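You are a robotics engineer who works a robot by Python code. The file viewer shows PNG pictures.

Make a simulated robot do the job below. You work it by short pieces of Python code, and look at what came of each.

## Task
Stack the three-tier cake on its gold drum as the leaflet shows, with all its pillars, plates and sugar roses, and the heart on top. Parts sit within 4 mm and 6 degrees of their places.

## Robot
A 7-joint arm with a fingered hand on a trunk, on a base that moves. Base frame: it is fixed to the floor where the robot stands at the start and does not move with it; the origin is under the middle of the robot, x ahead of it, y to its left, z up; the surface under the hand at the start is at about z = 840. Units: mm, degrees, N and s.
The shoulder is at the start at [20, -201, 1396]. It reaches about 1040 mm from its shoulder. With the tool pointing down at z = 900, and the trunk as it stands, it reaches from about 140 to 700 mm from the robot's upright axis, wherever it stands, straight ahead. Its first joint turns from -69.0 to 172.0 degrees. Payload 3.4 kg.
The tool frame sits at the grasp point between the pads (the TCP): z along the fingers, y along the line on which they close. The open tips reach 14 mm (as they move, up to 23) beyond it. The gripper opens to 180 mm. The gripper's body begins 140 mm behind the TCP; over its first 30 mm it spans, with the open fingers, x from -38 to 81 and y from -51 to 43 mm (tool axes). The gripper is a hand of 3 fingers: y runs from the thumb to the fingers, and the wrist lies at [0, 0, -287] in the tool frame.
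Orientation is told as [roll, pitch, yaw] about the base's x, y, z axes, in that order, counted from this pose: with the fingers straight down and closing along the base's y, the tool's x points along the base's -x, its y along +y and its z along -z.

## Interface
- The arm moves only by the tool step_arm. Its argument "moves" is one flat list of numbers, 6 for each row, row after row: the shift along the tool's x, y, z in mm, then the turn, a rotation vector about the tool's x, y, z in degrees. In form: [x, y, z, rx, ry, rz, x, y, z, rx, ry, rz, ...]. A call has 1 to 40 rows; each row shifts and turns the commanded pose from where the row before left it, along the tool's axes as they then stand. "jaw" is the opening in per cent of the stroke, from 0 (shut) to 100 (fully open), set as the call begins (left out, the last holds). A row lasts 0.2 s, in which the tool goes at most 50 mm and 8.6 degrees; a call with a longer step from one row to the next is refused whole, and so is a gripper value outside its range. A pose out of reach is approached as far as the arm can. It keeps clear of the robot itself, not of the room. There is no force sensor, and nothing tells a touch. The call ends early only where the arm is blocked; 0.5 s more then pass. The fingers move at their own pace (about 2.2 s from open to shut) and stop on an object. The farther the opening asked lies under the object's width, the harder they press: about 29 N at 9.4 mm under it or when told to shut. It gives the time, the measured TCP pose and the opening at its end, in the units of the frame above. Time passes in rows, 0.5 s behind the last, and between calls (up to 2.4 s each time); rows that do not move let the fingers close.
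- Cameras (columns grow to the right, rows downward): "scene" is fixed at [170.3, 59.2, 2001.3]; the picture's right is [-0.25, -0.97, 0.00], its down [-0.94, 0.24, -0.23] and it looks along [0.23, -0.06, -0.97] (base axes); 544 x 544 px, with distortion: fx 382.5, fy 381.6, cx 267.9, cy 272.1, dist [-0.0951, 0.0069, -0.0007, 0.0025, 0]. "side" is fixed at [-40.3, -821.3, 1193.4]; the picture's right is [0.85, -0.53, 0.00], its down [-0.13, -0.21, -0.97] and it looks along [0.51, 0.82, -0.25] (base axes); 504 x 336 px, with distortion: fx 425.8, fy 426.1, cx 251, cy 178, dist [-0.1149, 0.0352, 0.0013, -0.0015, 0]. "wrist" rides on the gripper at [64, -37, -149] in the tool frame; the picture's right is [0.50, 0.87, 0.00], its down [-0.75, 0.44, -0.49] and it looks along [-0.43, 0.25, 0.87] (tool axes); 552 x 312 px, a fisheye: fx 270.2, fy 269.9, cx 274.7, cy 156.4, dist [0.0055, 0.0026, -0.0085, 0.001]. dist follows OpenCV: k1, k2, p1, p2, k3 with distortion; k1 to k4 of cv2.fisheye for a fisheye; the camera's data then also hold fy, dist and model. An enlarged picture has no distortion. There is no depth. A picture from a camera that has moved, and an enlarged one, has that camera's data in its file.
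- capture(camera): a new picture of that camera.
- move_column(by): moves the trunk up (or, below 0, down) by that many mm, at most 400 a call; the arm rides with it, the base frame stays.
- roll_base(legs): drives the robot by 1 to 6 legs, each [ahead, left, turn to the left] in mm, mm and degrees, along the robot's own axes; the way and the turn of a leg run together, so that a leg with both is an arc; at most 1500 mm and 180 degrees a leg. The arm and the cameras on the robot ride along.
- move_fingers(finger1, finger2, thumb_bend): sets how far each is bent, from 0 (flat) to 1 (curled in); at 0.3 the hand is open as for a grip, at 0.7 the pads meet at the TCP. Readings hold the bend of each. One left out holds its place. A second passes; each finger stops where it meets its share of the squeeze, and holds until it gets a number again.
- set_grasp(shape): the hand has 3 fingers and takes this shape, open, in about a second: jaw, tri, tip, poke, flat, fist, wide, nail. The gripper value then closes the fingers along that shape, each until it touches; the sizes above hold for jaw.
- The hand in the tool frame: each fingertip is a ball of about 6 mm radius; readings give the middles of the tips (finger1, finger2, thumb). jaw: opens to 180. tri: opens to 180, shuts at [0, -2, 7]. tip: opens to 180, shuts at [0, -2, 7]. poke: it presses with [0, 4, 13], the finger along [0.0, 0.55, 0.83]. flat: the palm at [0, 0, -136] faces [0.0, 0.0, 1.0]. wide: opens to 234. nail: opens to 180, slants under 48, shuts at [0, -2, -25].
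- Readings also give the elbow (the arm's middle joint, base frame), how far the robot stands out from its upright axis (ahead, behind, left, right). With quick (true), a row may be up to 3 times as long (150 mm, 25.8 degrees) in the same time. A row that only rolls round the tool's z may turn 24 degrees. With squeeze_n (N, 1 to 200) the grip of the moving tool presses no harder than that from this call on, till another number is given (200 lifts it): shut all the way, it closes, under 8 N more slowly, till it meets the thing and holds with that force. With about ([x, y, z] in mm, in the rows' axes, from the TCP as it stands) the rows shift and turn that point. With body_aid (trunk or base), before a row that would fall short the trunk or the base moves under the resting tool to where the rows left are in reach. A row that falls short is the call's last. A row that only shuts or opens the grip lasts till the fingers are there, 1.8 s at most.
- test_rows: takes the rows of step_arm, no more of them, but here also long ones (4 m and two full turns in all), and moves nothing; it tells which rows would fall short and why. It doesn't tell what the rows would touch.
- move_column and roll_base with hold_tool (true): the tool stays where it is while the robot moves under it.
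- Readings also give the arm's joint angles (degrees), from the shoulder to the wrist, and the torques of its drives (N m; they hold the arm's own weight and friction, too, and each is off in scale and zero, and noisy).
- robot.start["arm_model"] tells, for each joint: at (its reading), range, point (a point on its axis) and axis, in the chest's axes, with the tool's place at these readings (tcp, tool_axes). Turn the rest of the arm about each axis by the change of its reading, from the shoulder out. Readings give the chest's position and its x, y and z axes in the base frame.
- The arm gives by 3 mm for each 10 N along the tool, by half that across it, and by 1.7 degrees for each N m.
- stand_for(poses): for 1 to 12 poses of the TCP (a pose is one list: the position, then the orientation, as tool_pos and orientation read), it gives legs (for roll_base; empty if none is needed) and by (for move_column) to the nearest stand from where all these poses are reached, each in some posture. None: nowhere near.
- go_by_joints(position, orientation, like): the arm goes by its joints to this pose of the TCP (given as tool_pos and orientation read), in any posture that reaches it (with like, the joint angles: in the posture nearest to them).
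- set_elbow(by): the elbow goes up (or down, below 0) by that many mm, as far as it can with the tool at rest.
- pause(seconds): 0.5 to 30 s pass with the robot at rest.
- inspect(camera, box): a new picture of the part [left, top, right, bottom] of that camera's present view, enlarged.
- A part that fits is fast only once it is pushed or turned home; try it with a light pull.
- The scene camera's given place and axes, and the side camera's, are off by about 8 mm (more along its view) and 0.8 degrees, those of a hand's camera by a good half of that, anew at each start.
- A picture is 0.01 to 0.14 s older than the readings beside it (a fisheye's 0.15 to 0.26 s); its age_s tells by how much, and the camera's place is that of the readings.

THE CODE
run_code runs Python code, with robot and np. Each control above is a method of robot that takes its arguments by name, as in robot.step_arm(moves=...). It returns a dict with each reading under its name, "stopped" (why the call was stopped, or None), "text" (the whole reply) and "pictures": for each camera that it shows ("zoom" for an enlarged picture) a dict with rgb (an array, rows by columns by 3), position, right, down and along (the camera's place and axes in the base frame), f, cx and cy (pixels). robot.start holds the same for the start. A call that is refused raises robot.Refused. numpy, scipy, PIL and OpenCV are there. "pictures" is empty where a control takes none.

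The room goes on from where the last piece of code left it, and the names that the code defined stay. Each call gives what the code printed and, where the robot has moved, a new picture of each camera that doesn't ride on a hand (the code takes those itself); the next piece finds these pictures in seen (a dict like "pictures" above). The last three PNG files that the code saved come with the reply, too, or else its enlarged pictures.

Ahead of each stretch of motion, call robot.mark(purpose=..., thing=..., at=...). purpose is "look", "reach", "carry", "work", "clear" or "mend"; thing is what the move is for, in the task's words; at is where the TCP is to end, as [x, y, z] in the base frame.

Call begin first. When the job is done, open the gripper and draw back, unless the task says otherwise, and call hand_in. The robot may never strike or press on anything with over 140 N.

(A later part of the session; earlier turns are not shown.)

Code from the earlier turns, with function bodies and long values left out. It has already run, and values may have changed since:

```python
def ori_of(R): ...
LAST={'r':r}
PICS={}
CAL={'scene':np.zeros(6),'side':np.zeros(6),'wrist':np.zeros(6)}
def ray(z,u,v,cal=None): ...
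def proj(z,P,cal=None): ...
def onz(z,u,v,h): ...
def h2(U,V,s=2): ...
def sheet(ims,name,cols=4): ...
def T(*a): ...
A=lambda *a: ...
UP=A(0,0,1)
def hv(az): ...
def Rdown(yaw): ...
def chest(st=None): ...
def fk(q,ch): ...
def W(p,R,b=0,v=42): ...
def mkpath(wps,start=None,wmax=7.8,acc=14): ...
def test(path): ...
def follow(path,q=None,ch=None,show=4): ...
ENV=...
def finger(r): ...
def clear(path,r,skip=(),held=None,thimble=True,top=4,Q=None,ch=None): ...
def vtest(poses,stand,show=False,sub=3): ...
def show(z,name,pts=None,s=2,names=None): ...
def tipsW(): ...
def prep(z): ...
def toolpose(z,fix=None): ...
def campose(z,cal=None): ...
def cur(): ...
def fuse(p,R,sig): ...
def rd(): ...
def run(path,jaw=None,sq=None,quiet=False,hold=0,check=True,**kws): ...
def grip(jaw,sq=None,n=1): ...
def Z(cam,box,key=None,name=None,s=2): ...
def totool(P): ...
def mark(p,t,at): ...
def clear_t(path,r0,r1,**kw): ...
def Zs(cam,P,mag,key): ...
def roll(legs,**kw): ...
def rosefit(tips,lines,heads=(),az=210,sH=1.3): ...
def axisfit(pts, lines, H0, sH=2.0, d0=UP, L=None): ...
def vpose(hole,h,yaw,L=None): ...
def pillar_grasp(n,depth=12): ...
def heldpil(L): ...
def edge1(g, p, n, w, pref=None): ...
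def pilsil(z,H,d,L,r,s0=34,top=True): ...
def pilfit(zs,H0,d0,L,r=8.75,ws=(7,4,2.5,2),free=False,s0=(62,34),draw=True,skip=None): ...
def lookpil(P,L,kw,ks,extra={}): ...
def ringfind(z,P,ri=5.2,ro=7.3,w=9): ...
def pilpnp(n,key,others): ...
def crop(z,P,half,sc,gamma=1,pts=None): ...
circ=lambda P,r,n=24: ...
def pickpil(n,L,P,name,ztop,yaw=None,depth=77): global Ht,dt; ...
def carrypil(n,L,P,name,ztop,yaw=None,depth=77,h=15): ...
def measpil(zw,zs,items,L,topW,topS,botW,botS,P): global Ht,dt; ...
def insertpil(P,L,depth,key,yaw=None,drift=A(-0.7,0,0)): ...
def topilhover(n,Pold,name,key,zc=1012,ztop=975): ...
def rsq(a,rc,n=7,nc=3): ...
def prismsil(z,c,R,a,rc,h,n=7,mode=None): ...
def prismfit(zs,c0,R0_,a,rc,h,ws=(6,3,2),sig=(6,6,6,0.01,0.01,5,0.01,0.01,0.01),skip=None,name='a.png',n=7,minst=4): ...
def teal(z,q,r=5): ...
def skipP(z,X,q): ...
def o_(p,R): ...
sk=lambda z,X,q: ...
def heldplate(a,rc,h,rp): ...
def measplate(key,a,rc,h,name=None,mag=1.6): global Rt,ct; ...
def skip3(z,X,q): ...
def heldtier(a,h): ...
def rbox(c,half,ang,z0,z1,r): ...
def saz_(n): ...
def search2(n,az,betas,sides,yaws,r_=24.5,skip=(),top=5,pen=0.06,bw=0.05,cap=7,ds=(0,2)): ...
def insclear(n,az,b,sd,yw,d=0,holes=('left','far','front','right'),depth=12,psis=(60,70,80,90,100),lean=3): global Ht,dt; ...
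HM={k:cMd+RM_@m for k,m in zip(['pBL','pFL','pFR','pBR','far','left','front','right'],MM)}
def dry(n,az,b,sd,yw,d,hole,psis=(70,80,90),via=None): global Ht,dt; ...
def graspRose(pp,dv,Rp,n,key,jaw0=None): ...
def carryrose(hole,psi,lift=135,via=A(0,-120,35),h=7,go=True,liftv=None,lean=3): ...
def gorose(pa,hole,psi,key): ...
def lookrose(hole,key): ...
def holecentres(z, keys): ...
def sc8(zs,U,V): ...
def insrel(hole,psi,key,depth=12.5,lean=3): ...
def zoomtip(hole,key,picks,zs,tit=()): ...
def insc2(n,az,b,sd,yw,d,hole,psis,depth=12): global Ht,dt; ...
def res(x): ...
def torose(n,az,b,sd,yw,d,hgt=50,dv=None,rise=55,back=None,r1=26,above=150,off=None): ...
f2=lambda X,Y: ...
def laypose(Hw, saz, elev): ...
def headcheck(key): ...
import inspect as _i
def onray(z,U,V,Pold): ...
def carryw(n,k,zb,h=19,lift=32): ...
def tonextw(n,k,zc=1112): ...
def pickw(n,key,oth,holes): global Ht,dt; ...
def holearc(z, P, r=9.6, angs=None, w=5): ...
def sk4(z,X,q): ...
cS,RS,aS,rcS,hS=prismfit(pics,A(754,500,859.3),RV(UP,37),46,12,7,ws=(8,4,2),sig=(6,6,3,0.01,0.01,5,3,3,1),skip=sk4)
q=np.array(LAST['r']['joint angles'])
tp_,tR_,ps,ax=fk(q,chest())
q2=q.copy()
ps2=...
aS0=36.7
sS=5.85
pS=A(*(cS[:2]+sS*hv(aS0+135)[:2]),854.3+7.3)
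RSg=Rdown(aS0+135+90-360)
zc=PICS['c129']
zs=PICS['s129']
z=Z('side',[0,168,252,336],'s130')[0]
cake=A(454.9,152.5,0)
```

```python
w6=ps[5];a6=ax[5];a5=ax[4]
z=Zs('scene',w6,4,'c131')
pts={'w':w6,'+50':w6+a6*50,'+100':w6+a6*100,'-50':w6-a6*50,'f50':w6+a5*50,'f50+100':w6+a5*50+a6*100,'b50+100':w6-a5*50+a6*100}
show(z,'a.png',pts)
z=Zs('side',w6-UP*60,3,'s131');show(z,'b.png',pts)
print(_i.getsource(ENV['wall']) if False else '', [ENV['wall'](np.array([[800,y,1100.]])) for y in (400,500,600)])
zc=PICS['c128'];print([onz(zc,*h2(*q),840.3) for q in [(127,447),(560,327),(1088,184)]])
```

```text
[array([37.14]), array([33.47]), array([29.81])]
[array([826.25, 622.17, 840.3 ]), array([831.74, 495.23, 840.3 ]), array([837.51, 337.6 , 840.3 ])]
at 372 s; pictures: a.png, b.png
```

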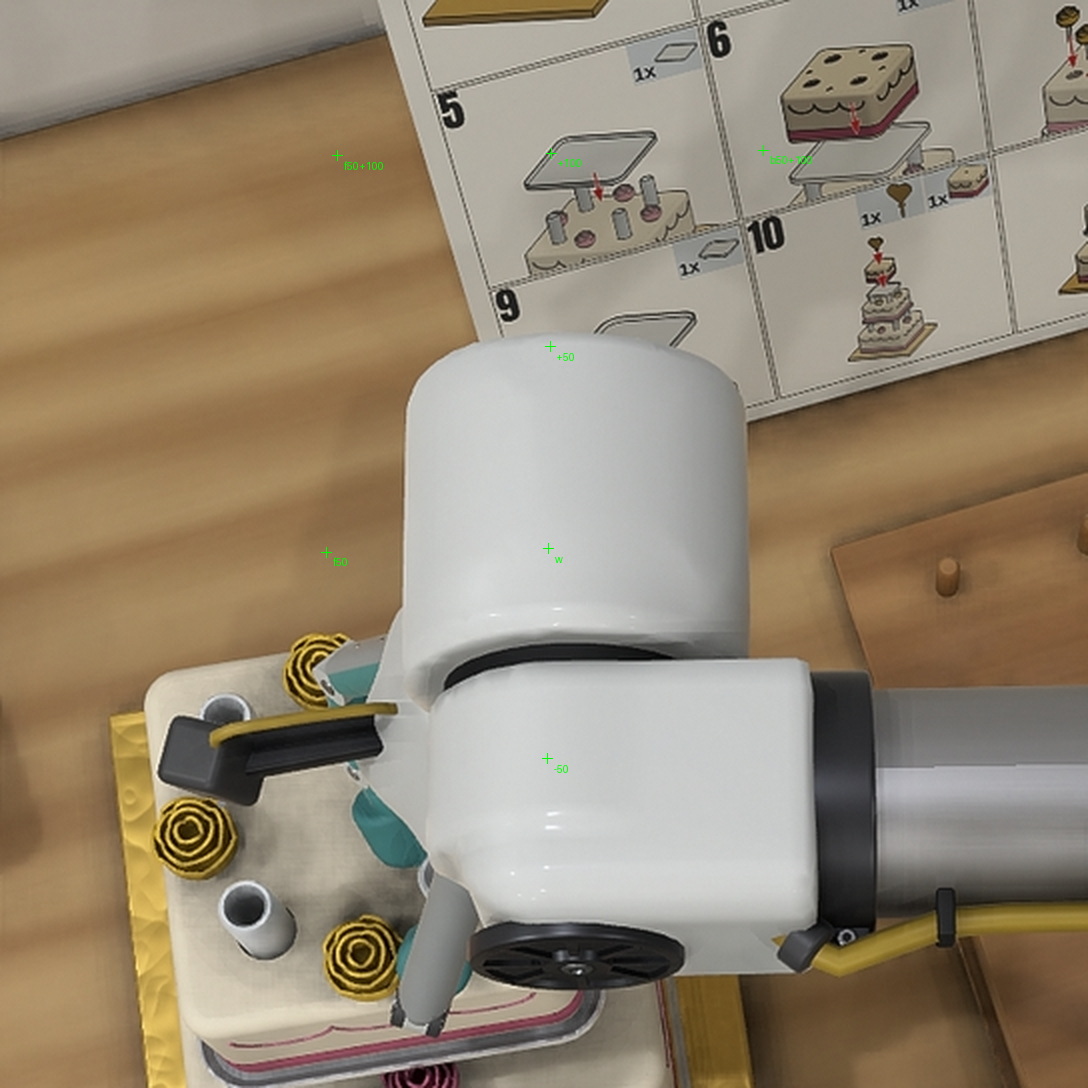

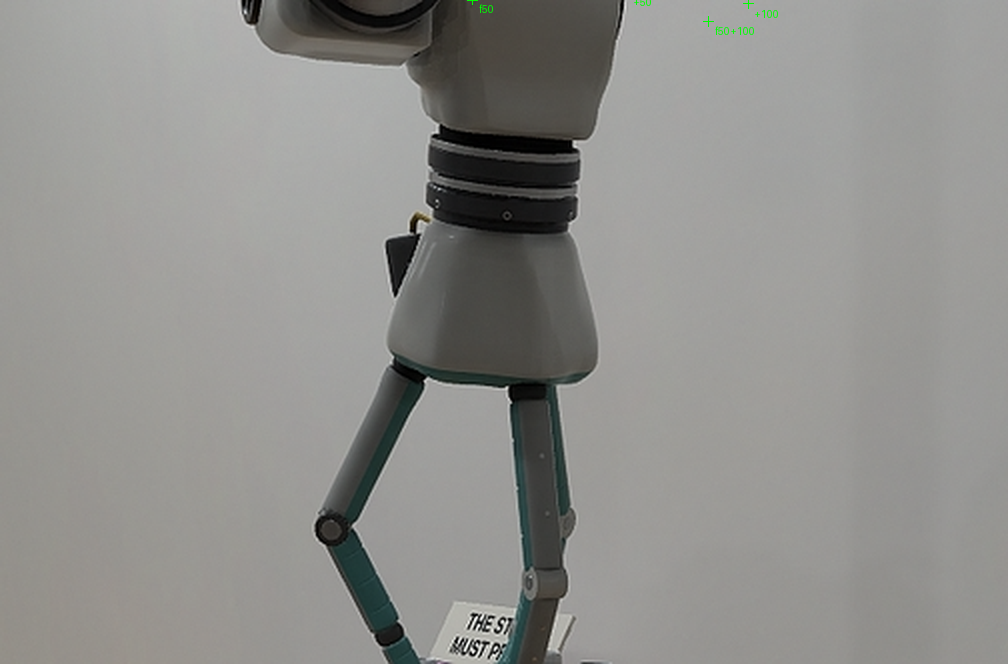

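```python
zc=PICS['c129'];print(onz(zc,*h2(258,18),842),onz(PICS['c128'],*h2(70,1020),850),onz(PICS['c128'],*h2(48,573),842),onz(PICS['c128'],*h2(133,1055),842))
o,d=ray(PICS['s95'],*h2(655,95))
for y in (650,700,750): print(o+d*(y-o[1])/d[1])
o,d=ray(PICS['s95'],*h2(405,63))
for y in (900,1000,1100): print(o+d*(y-o[1])/d[1])
tp,tR=cur()
pa=mkpath([W(tp+A(0,0,38),tR,10,16),W(A(tp[0]+30,tp[1]-25,1150),RSg,0,30)])
print(clear_t(pa,17.5,22,thimble=False))
print(clear([(tp+UP*s,tR) for s in range(0,36,3)],21,thimble=False))
```

```text
[645.48 644.55 842.  ] [653.05 654.16 850.  ] [792.05 648.12 842.  ] [641.63 642.64 842.  ]
[ 763.84  650.   1052.26]
[ 791.16  700.   1047.56]
[ 818.48  750.   1042.87]
[ 793.51  900.   1046.3 ]
[ 841.95 1000.   1037.92]
[ 890.4  1100.   1029.55]
[(2.6, 'mid', 'f1_0', 0), (4.8, 'wpFR', 'f0_0', 0), (7.1, 'yF', 'f2_0', 0), (9.7, 'yR', 'f0_0', 0), (16.8, 'wpBR', 'f0_1', 0)]
[(2.8, 'mid', 'f1_0', 0), (3.8, 'wpFR', 'f0_0', 0), (7.5, 'yF', 'f2_0', 0), (9.5, 'yR', 'f0_0', 0)]
at 372 s; pictures: none, as the robot has not moved
```

```python
ENV['card']=rbox(A(720,830,0),(85,190),2,840,1055,2)
print(ENV['card'](np.array([[720,600,900.],[720,700,1100.],[600,700,900.]])))
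mark('clear','white pillar',pa[-1][0])
r=run(pa,jaw=30/2.34)
zs=Zs('side',A(455,153,1060),6,'s132');zc=Zs('scene',A(455,153,1048),6,'c132')
show(zs,'b.png',{k:HM[k]+A(0,0,33) for k in ['pBL','pFL','pFR','pBR']})
x0,y0,h0=r['robot x, y, heading']
mark('reach','small plate',pS)
r=roll([[-8,825-y0,0],[70-x0+8,35,0]])
print(r['stopped'],r['chest position'])
```

```text
[39.86 45.   39.46]
t 374.3 stopped None pos [450.5, 94.3, 1148.3] ori [0.0, -0.2, -98.5] open 31.6 q [ 85.  47. -82. 126.  89. -96.  87.] elb [ 284. -230. 1405.]
  read-plan [-0.62 -0.65 -1.7 ] rot [-0.2   0.03 -0.2 ] tips [[19.3, 9.9, 6.7], [-17.8, 10.6, 6.5], [0.3, -22.0, 7.3]]
t 379.2 stopped None pos [546.4, 731.7, 1150.0] ori [0.0, -0.2, -98.0] open 31.6 q [ 85.  47. -82. 126.  89. -96.  88.] elb [ 380.  407. 1409.]
base [72.0, 869.0, 0.3]
None [74.8, 859.5, 1426.4]
at 379 s; pictures: scene, side, b.png
```

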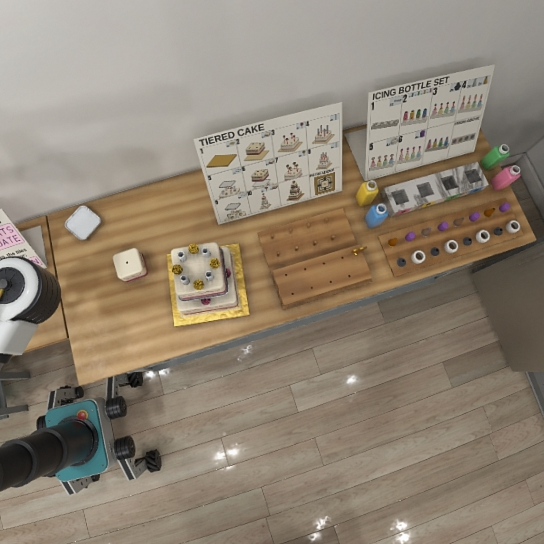

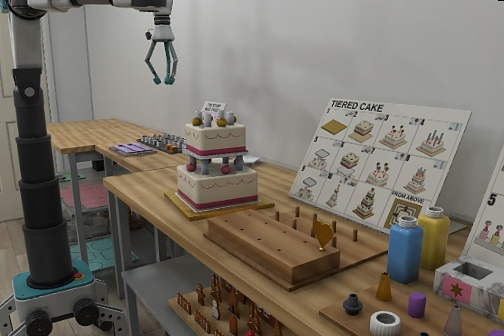

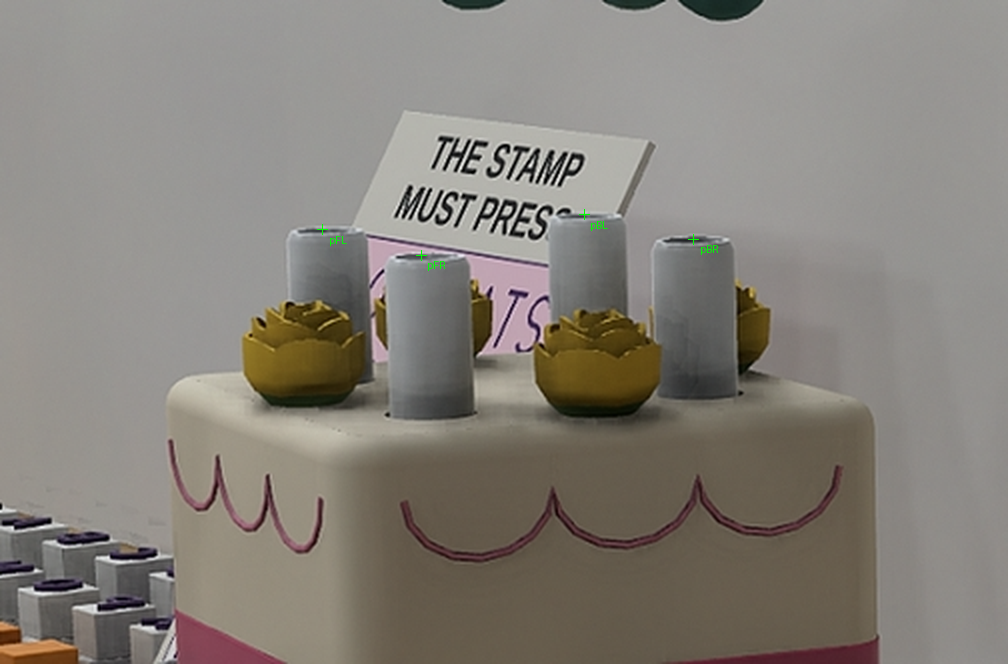

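```python
tp,tR=cur()
hov=pS+A(0,0,45)
pa=mkpath([W(A(690,520,1060),RSg,70,42),W(hov+A(-6,0,45),RSg,25,35),W(hov,RSg,0,18)])
Q=np.array(follow(pa,show=4));print(len(pa),clear(pa,70,thimble=True,Q=Q,top=5),test(pa))
print('grasp',clear([(pS,RSg)],70,thimble=True,top=5,Q=Q[-1:]))
```

```text
0 [ 546.  732. 1150.] [ 86.  48. -83. 126.  90. -95.  86.] elb [ 378.  406. 1410.] 
4 [ 609.  639. 1111.] [ 84.  54. -88. 114.  86. -89.  69.] elb [ 349.  378. 1404.] 
8 [ 693.  526. 1045.] [ 80.  52. -90.  89.  84. -82.  46.] elb [ 356.  387. 1384.] 
12 [746. 501. 935.] [ 73.  40. -91.  63.  84. -73.  33.] elb [ 398.  448. 1332.] 
14 [750. 501. 907.] [ 70.  37. -91.  57.  83. -70.  31.] elb [ 404.  465. 1316.] 
15 [(14.7, 'card', 'thimble0', 6), (15.8, 'wall', 'wrist', 14), (34.0, 'plate2', 'f2_0', 14), (51.6, 'table', 'thimble0', 14), (111.7, 'top', 'thimble2', 14)] every row is in reach
grasp [(3.8, 'plate2', 'f2_0', 0), (6.6, 'table', 'thimble0', 0), (15.8, 'wall', 'wrist', 0), (45.8, 'card', 'cam', 0), (111.1, 'top', 'thimble2', 0)]
at 379 s; pictures: scene, side
```

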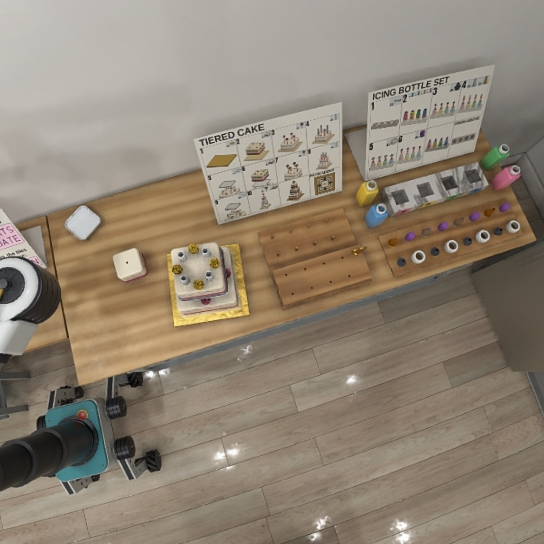

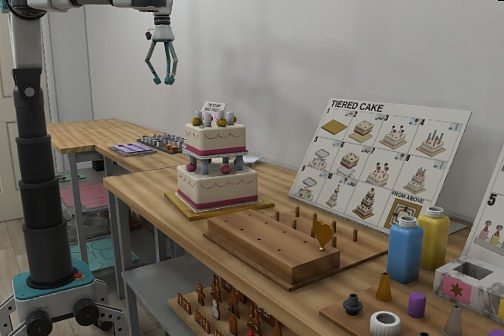

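```python
pa=mkpath([W(A(685,515,1075),RSg,70,42),W(hov+A(-6,0,45),RSg,25,35),W(hov,RSg,0,18)])
print(clear(pa,70,thimble=True,top=3))
r=run(pa,jaw=121/2.34,hold=1)
zw=Zs('wrist',cS+A(0,0,0),1.5,'w133');zs=Zs('side',A(754,500,890),6,'s133')
X=np.array([cS+RS@x for x in rsq(aS,rcS,3,1)[0]])
show(zw,'a.png',{str(i):x for i,x in enumerate(X)});show(zs,'b.png',tipsW())
```

```text
[(15.8, 'wall', 'wrist', 14), (26.0, 'card', 'thimble0', 6), (34.0, 'plate2', 'f2_0', 14)]
t 383.4 stopped None pos [750.7, 502.7, 906.2] ori [0.0, 0.0, -98.5] open 120.8 q [ 69.  37. -88.  60.  80. -73.  33.] elb [ 399.  459. 1308.]
  read-plan [ 1.1   1.39 -0.4 ] rot [ 0.   0.  -0.2] tips [[56.6, 33.4, 8.1], [-58.0, 33.0, 7.1], [0.1, -67.3, 7.5]]
at 383 s; pictures: scene, side, a.png, b.png
```

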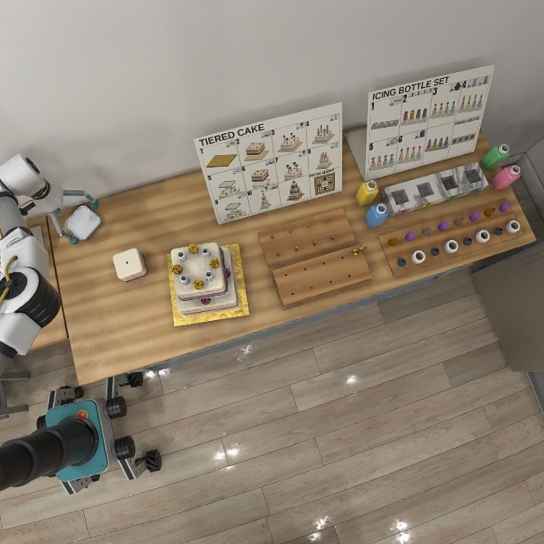

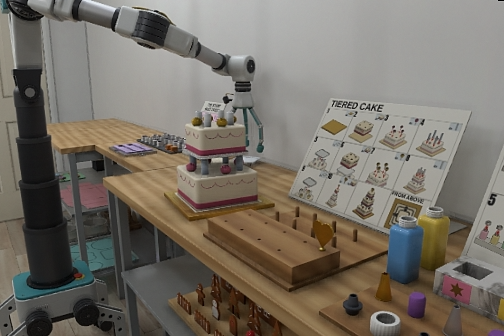

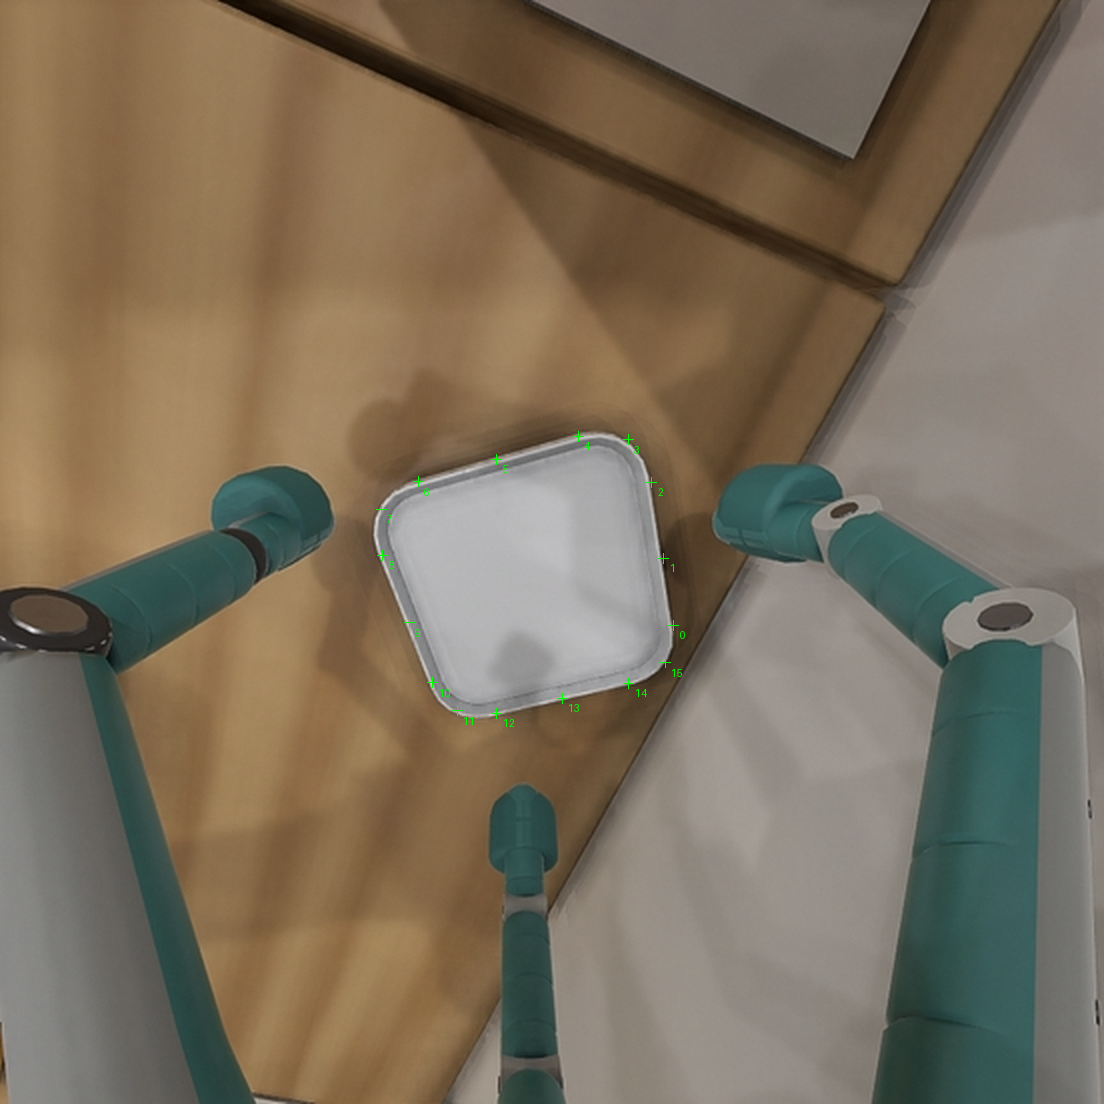

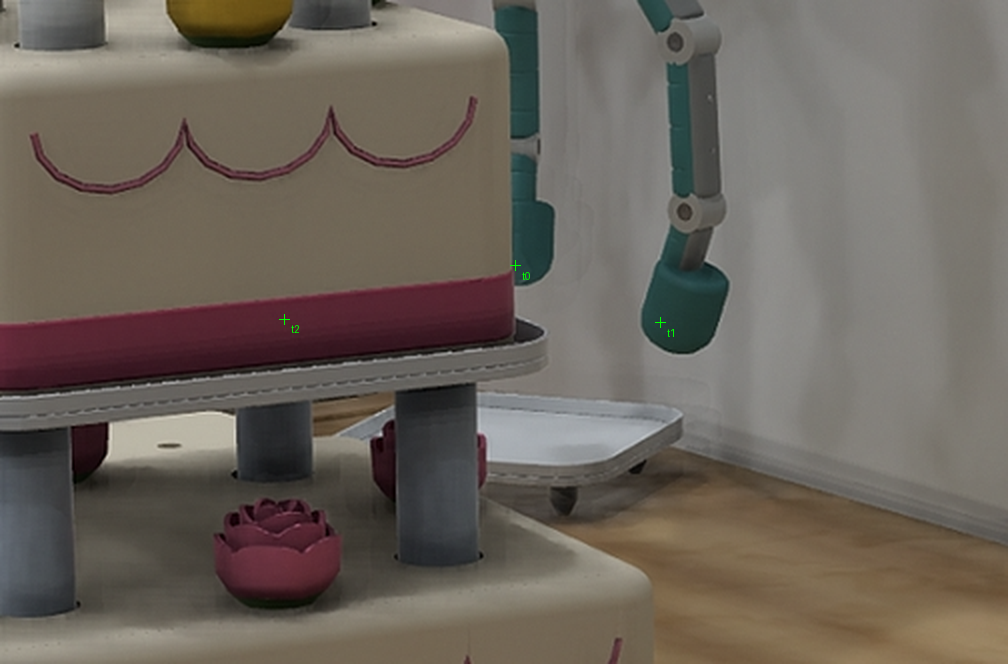

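```python
zw=Zs('wrist',cS,3,'w134')
c2,R2,a2,rc2,h2_=prismfit([zw],A(*cS[:2],859.2),RS,46.9,18.1,7.05,ws=(6,3,2),sig=(6,6,4,0.2,0.2,3,0.01,1,0.01),skip=sk)
print(cur()[0],c2-cS)
zc=Zs('scene',A(754,500,880),6,'c134');show(zc,'b.png',tipsW())
```

```text
centre [754.86 499.53 859.45] rpy [ 0.11  0.03 36.6 ] a 46.90 rc 18.3 h 7.0 n 40 inl [(40, 40)]
[750.08 502.72 906.54] [-0.53 -0.94  0.46]
at 383 s; pictures: a.png, b.png
```

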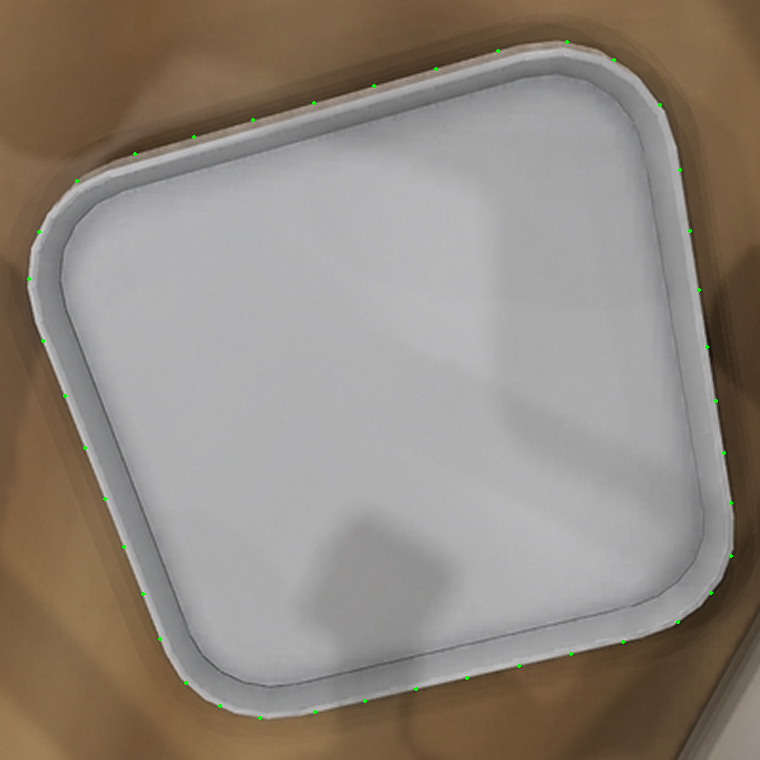

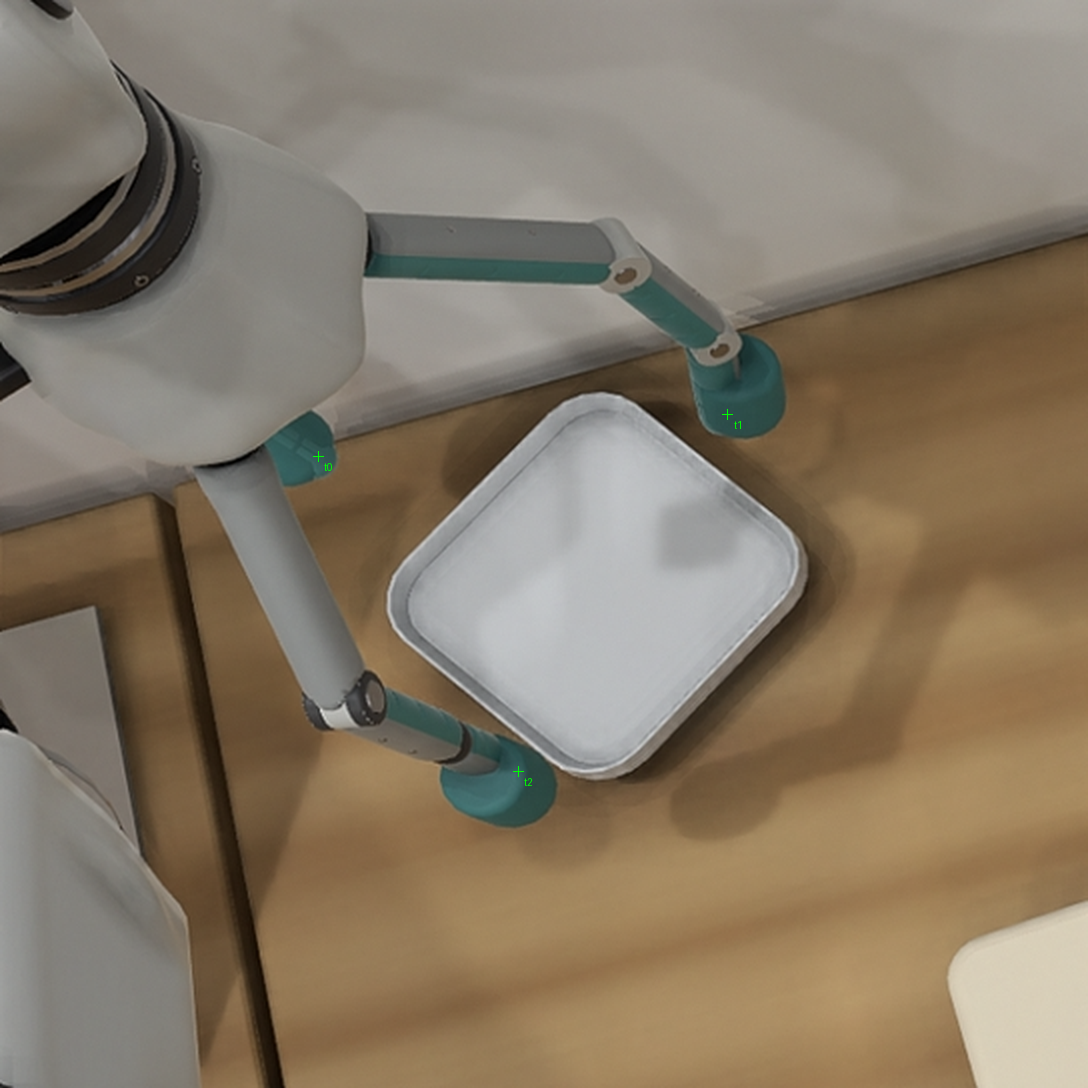

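```python
aS0=36.6;RSg=Rdown(aS0-135)
pS=A(*(c2[:2]+sS*hv(aS0+135)[:2]),c2[2]-4.7+7.3)
mark('reach','small plate',pS)
r=run(mkpath([W(pS+A(0,0,25),RSg,6,14),W(pS,RSg,0,10)]),hold=1,check=False)
zw=Zs('wrist',cS,2.4,'w135')
c3,R3,*_=prismfit([zw],c2,R2,46.9,18.2,7.05,ws=(8,4,2),sig=(6,6,4,0.2,0.2,3,0.01,0.01,0.01),skip=sk)
print('tips rel plate top',{k:np.round(R3.T@(v-c3),1) for k,v in tipsW().items()},cur()[0]-c3)
zs=Zs('side',A(754,500,870),6,'s135');show(zs,'b.png',tipsW())
```

```text
t 384.9 stopped None pos [750.0, 499.6, 862.6] ori [-0.1, 0.0, -98.5] open 120.8 q [ 65.  34. -87.  53.  80. -69.  29.] elb [ 402.  479. 1290.]
  read-plan [ 0.93 -0.78  0.55] rot [ 0.01  0.1  -0.1 ] tips [[56.6, 33.4, 8.1], [-58.0, 33.0, 7.1], [0.1, -67.3, 7.5]]
centre [755.5  498.67 856.35] rpy [ 0.11  0.06 36.65] a 46.90 rc 18.2 h 7.0 n 40 inl [(40, 40)]
tips rel plate top {'t0': array([59.4, 21.4, -3.2]), 't1': array([-22. , -59.3,  -2.1]), 't2': array([-51.7,  52.8,  -2.7])} [-6.43  1.53  4.89]
at 385 s; pictures: scene, side, a.png, b.png
```

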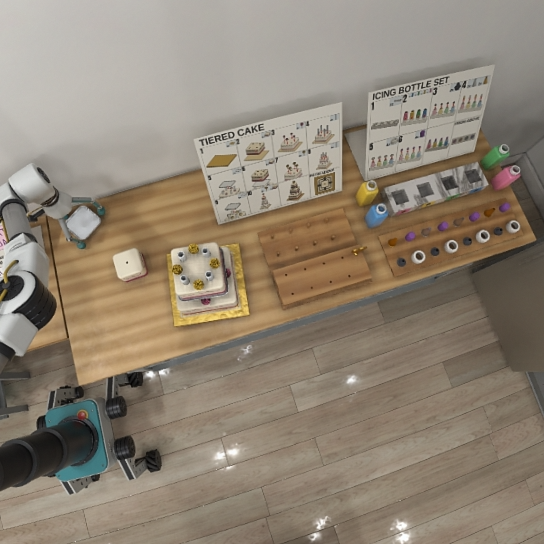

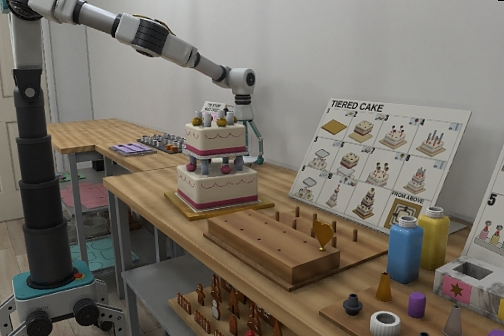

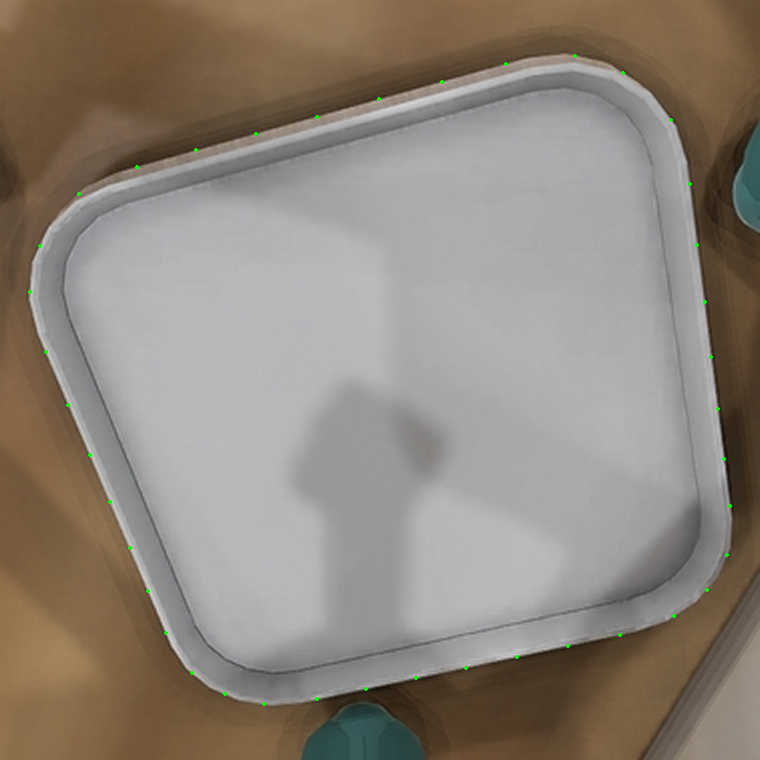

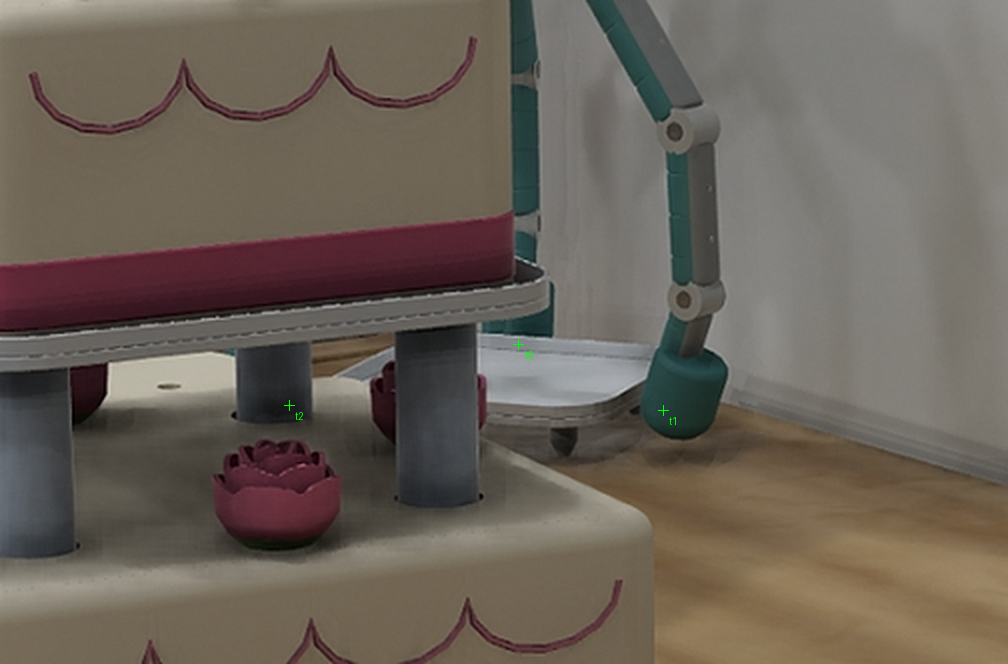

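```python
import cv2
for mag in (2.4,3):
    zw=Zs('wrist',c3,mag,'w136');c4,R4,*_=prismfit([zw],c3,R3,46.9,18.2,7.05,ws=(4,2),sig=(6,6,4,0.2,0.2,3,0.01,0.01,0.01),skip=sk,name=None);print(cur()[0]-c4)
za=PICS['s133'];zb=Zs('side',A(754,500,890),6,'s136')
ta=za['rgb'][90:180,315:368].astype(np.float32);m=cv2.matchTemplate(zb['rgb'].astype(np.float32),ta[:60],cv2.TM_CCOEFF_NORMED);j=np.unravel_index(m.argmax(),m.shape);print(j,m.max(),m[j[0]-1:j[0]+2,j[1]])
t1=tipsW()['t1'];print('px per mm',proj(zb,t1+A(0,0,20))-proj(zb,t1+A(0,0,65)))
sheet([crop(zb,t1+A(-20,10,8),45,8,pts=[((0,255,0),[t1]),((255,0,0),[A(*cS[:2],859.2)+RS@x for x in rsq(46.9,18.2,7)[0]])])],'b.png')
```

```text
centre [755.51 498.67 856.34] rpy [ 0.13  0.06 36.65] a 46.90 rc 18.2 h 7.0 n 40 inl [(40, 40)]
[-6.44  1.52  4.9 ]
centre [755.54 498.7  856.38] rpy [ 0.11  0.06 36.65] a 46.90 rc 18.2 h 7.0 n 40 inl [(40, 40)]
[-6.46  1.49  4.86]
(np.int64(163), np.int64(314)) 0.9509766 [0.93 0.95 0.94]
px per mm [ 0.4  72.76]
at 385 s; pictures: b.png
```

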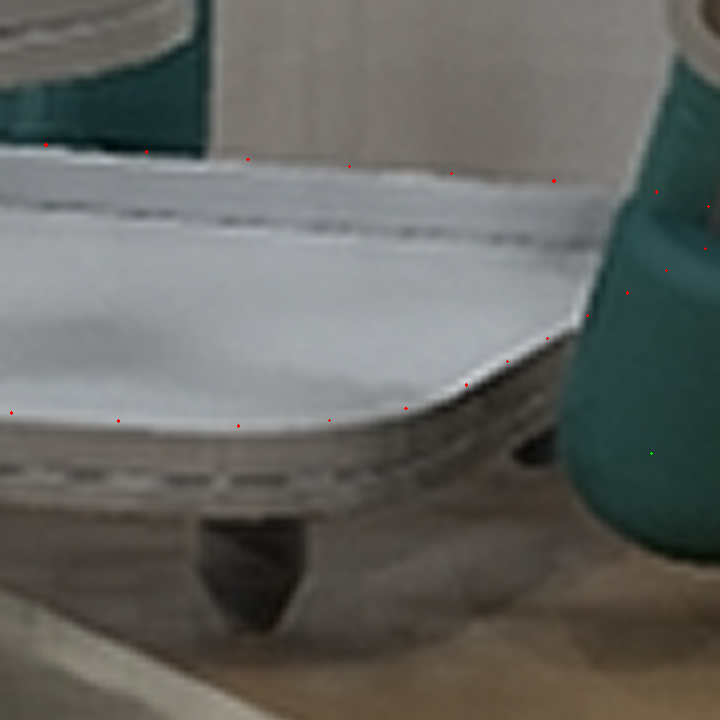

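```python
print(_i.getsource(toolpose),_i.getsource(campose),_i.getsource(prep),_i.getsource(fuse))
for k in ['w133','w134','w135','w136']:
    z=PICS[k];print(k,toolpose(z)[0],z['ep'],z['cp'],z['f'],z.get('age_s'))
print(CAL)
```

```text
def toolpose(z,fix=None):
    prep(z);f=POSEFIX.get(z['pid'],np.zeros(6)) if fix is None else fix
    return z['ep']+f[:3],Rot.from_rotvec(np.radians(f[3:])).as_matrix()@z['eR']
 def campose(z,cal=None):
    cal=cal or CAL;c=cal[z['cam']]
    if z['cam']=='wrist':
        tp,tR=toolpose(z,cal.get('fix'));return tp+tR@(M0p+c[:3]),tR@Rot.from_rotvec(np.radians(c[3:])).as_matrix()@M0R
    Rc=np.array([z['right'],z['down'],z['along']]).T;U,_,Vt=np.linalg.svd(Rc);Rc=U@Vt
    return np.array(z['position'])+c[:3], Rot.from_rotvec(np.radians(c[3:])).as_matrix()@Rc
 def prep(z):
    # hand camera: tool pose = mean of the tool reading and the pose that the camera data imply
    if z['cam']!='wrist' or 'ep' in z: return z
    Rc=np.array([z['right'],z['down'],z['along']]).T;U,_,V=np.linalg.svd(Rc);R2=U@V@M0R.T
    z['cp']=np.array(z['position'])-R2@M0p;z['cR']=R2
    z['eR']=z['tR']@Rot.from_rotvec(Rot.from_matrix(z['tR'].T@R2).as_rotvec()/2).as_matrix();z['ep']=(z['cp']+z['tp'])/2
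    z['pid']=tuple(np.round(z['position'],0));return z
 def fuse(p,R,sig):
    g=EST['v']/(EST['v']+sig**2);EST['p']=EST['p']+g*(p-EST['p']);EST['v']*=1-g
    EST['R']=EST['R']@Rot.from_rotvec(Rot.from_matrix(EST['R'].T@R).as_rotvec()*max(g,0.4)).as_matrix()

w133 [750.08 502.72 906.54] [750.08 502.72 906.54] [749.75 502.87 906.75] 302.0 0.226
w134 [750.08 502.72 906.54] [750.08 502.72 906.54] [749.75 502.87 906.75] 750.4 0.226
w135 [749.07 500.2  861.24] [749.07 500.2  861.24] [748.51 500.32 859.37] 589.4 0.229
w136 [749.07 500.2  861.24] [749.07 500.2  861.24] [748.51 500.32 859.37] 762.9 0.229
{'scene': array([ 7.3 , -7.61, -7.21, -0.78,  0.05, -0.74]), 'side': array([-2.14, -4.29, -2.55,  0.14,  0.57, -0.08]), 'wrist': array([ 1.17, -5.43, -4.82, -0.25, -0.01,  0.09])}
at 385 s; pictures: none, as the robot has not moved
```

```python
for k in ['w133','w134','w135','w136']:
    z=PICS[k];c4,R4,*_=prismfit([z],A(755,499,858),R3,46.9,18.2,7.05,ws=(8,4,2,2),sig=(6,6,10,0.2,0.2,3,0.01,0.01,0.01),skip=sk,name=None);print(k,z['ep']-c4)
c4,R4,*_=prismfit([PICS['w134'],PICS['w136']],A(755,499,858),R3,46.9,18.2,7.05,ws=(8,4,2,2),sig=(6,6,30,0.5,0.5,3,5,1,1),skip=sk)
```

```text
centre [754.68 499.54 859.47] rpy [ 0.18  0.1  36.6 ] a 46.90 rc 18.2 h 7.0 n 40 inl [(40, 40)]
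w133 [-4.61  3.18 47.07]
centre [754.87 499.5  859.43] rpy [ 0.15  0.07 36.59] a 46.90 rc 18.2 h 7.0 n 40 inl [(40, 40)]
w134 [-4.79  3.22 47.12]
centre [755.5  498.68 856.35] rpy [ 0.1   0.06 36.64] a 46.90 rc 18.2 h 7.1 n 40 inl [(40, 40)]
w135 [-6.43  1.52  4.89]
centre [755.55 498.7  856.38] rpy [ 0.13  0.07 36.66] a 46.90 rc 18.2 h 7.0 n 40 inl [(40, 40)]
w136 [-6.47  1.5   4.86]
centre [756.95 495.94 850.06] rpy [ 0.01  0.07 36.66] a 48.83 rc 19.1 h 6.1 n 80 inl [(20, 40), (40, 40)]
at 385 s; pictures: a.png
```

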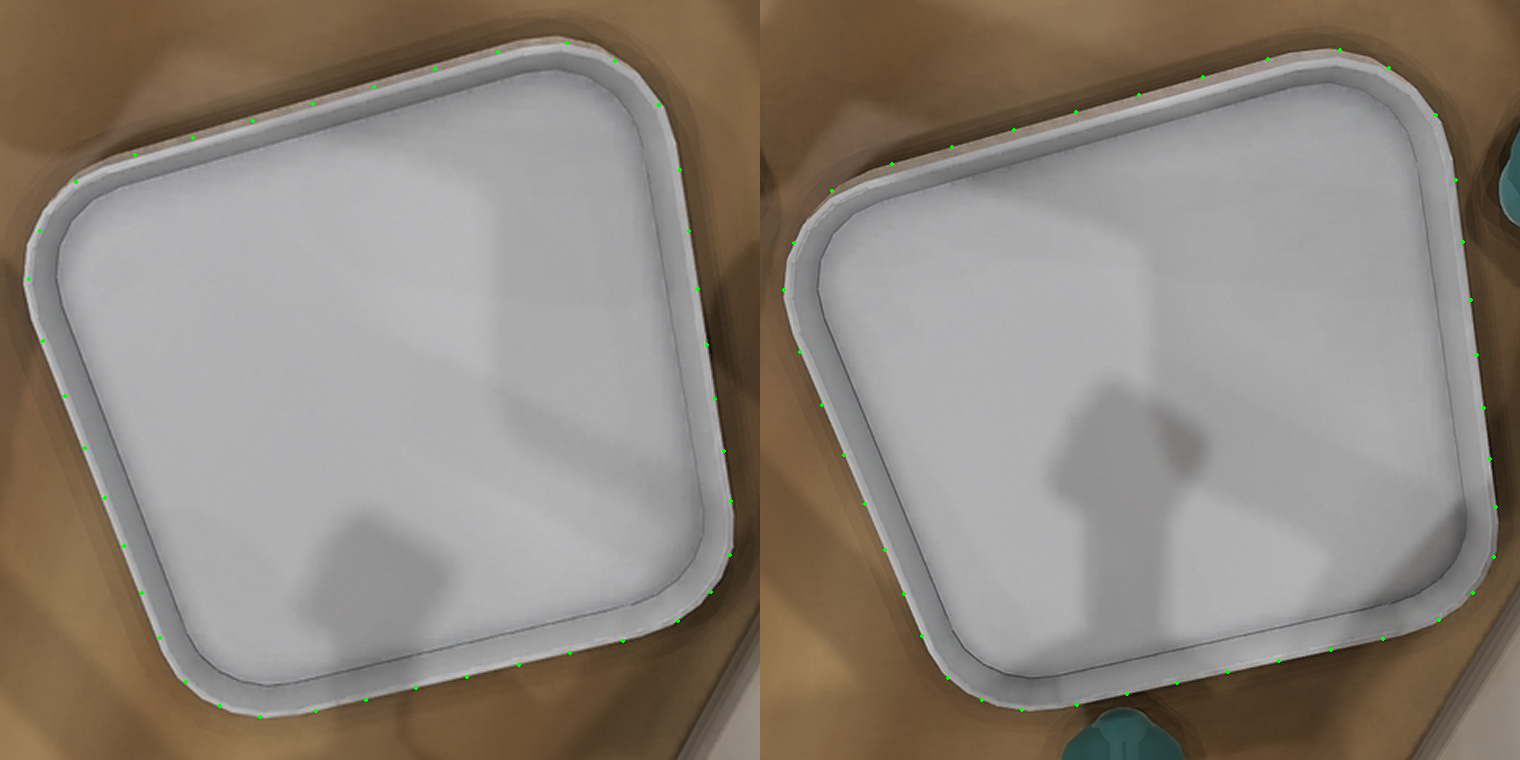

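```python
zc=Zs('scene',A(754,500,880),6,'c136');show(zc,'a.png',tipsW());show(PICS['s136'],'b.png',tipsW())
print(T(('c134',720,350),('s133',684,211)),T(('c134',626,275),('s133',675,42)))
```

```text
(array([773.82, 426.6 , 935.83]), array([0., 0.])) (array([772.57, 429.07, 986.52]), array([0.1, 0.1]))
at 385 s; pictures: a.png, b.png
```

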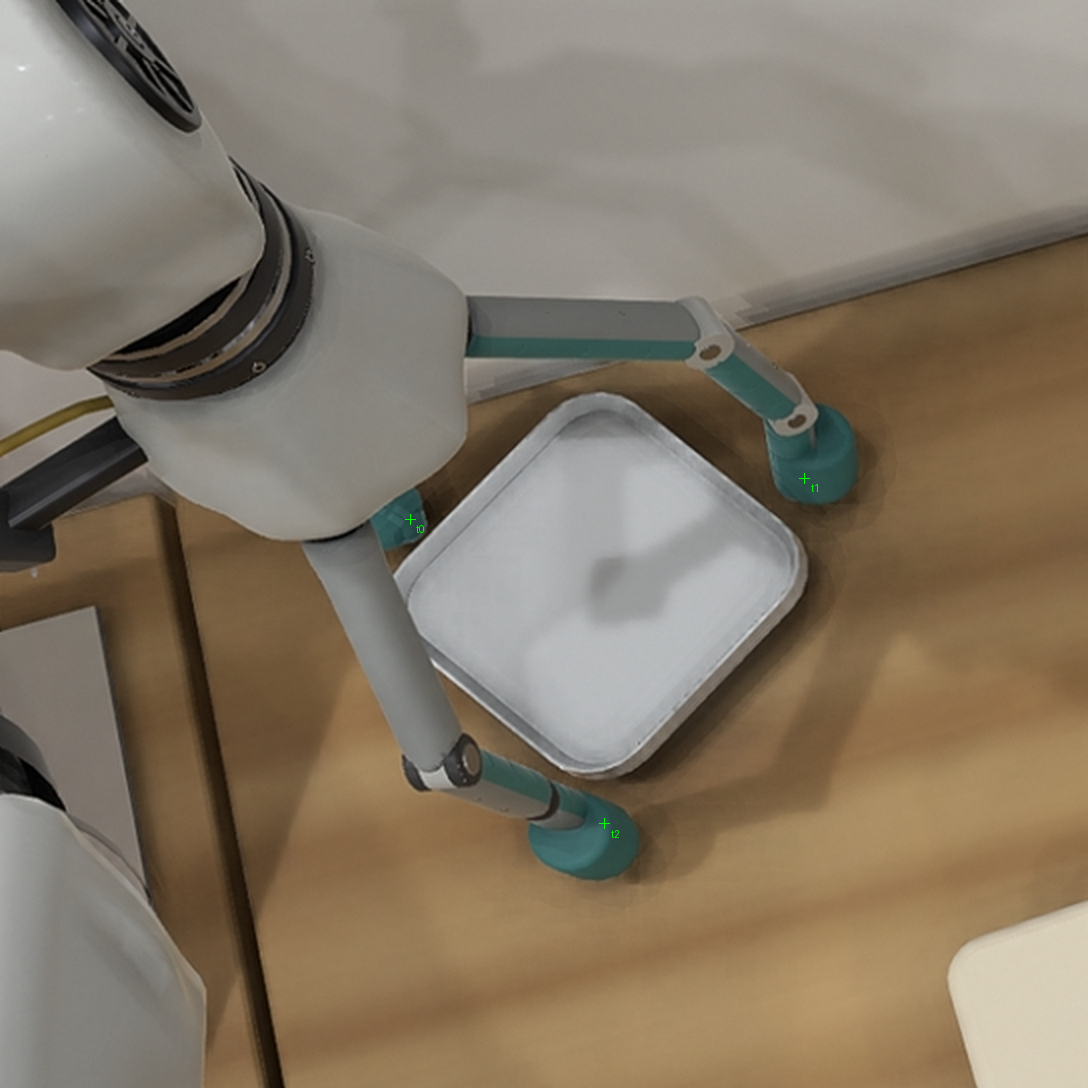

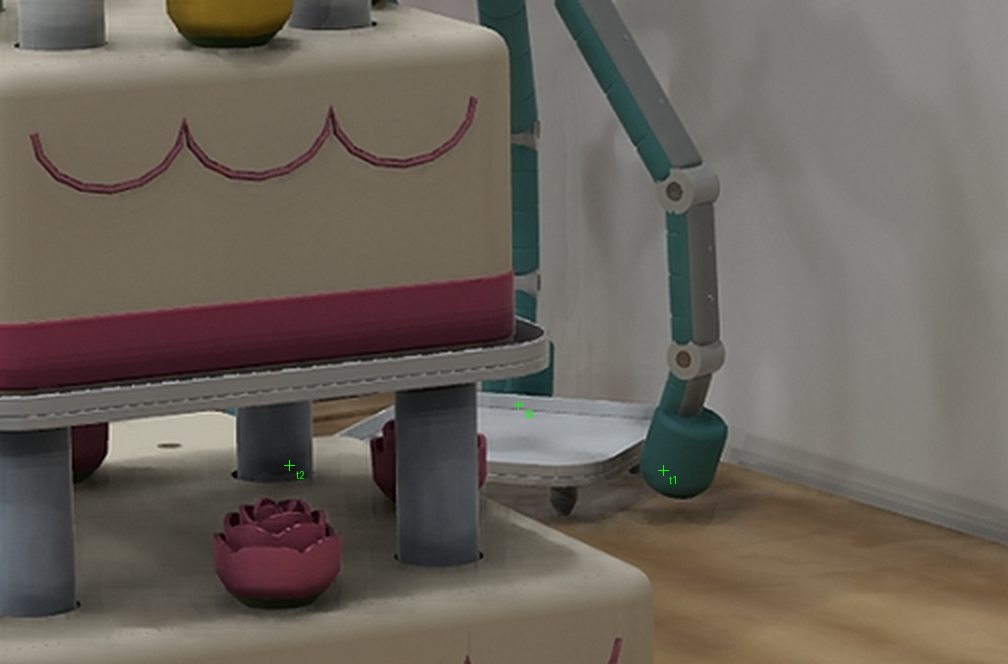

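```python
print(T(('c136',797,421),('s136',682,359)),T(('c136',710,353),('s136',674,191)))
print(finger(66.5))
J=finger(66.5);tp,tR=cur();print([tp+tR@(hv(150)*j[0]+UP*j[1]) for j in J])
z0=PICS['s133'];z1=PICS['s136']
for box in [(240,100,275,190),(180,190,260,260),(20,20,120,100)]:
    t=z0['rgb'][box[1]:box[3],box[0]:box[2]].astype(np.float32).mean(2);u=z1['rgb'][box[1]:box[3],box[0]:box[2]].astype(np.float32).mean(2)
    print(cv2.phaseCorrelate(t,u,cv2.createHanningWindow(t.shape[::-1],cv2.CV_32F)))
```

```text
(array([771.7 , 424.75, 891.13]), array([0., 0.])) (array([770.32, 427.05, 942.1 ]), array([0.2, 0.2]))
[array([66.5 ,  7.28]), array([ 77.22, -29.49]), array([ 71.84, -78.42]), array([  33., -136.])]
[array([773.5 , 438.35, 853.93]), array([777.48, 428.38, 890.7 ]), array([775.56, 433.38, 939.63]), array([761.35, 469.51, 997.22])]
((-0.4743467669998154, 1.3624604106864595), 0.30691369492330667)
((-0.04160188356933503, 0.0007321151475068177), 0.8889035277896458)
((-0.0013222201858553717, -0.032341997417148605), 0.9344403249025345)
at 385 s; pictures: none, as the robot has not moved
```

```python
r=grip(0,15)
ct=totool(c3);Rt=cur()[1].T@R3;aS,rcS,hS=46.9,18.2,7.05
z,dm,dr=measplate('w137',aS,rcS,hS,name='a.png',mag=2.2)
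print([np.round(Rt.T@(np.array(t)-ct),1) for t in r['fingertips']])
zs=Zs('side',A(754,500,870),6,'s137');show(zs,'b.png',tipsW())
```

```text
grip: t 386.4 open 97.5 tips [[49.3, 32.1, 7.3], [-45.3, 26.6, 7.3], [-0.1, -54.8, 6.3]] pos [749.9, 499.6, 862.2] None
centre [755.92 500.24 858.94] rpy [ 0.28  0.01 33.91] a 46.90 rc 18.2 h 7.1 n 33 inl [(33, 33)]
in hand [1.04 6.77 2.29] change [ 1.61  0.18 -2.59] [0.08 0.16 2.74]
[array([51.2, 18.6, -5.1]), array([-16.6, -47.6,  -4.8]), array([-46.3,  40.6,  -4.2])]
at 386 s; pictures: scene, side, a.png, b.png
```

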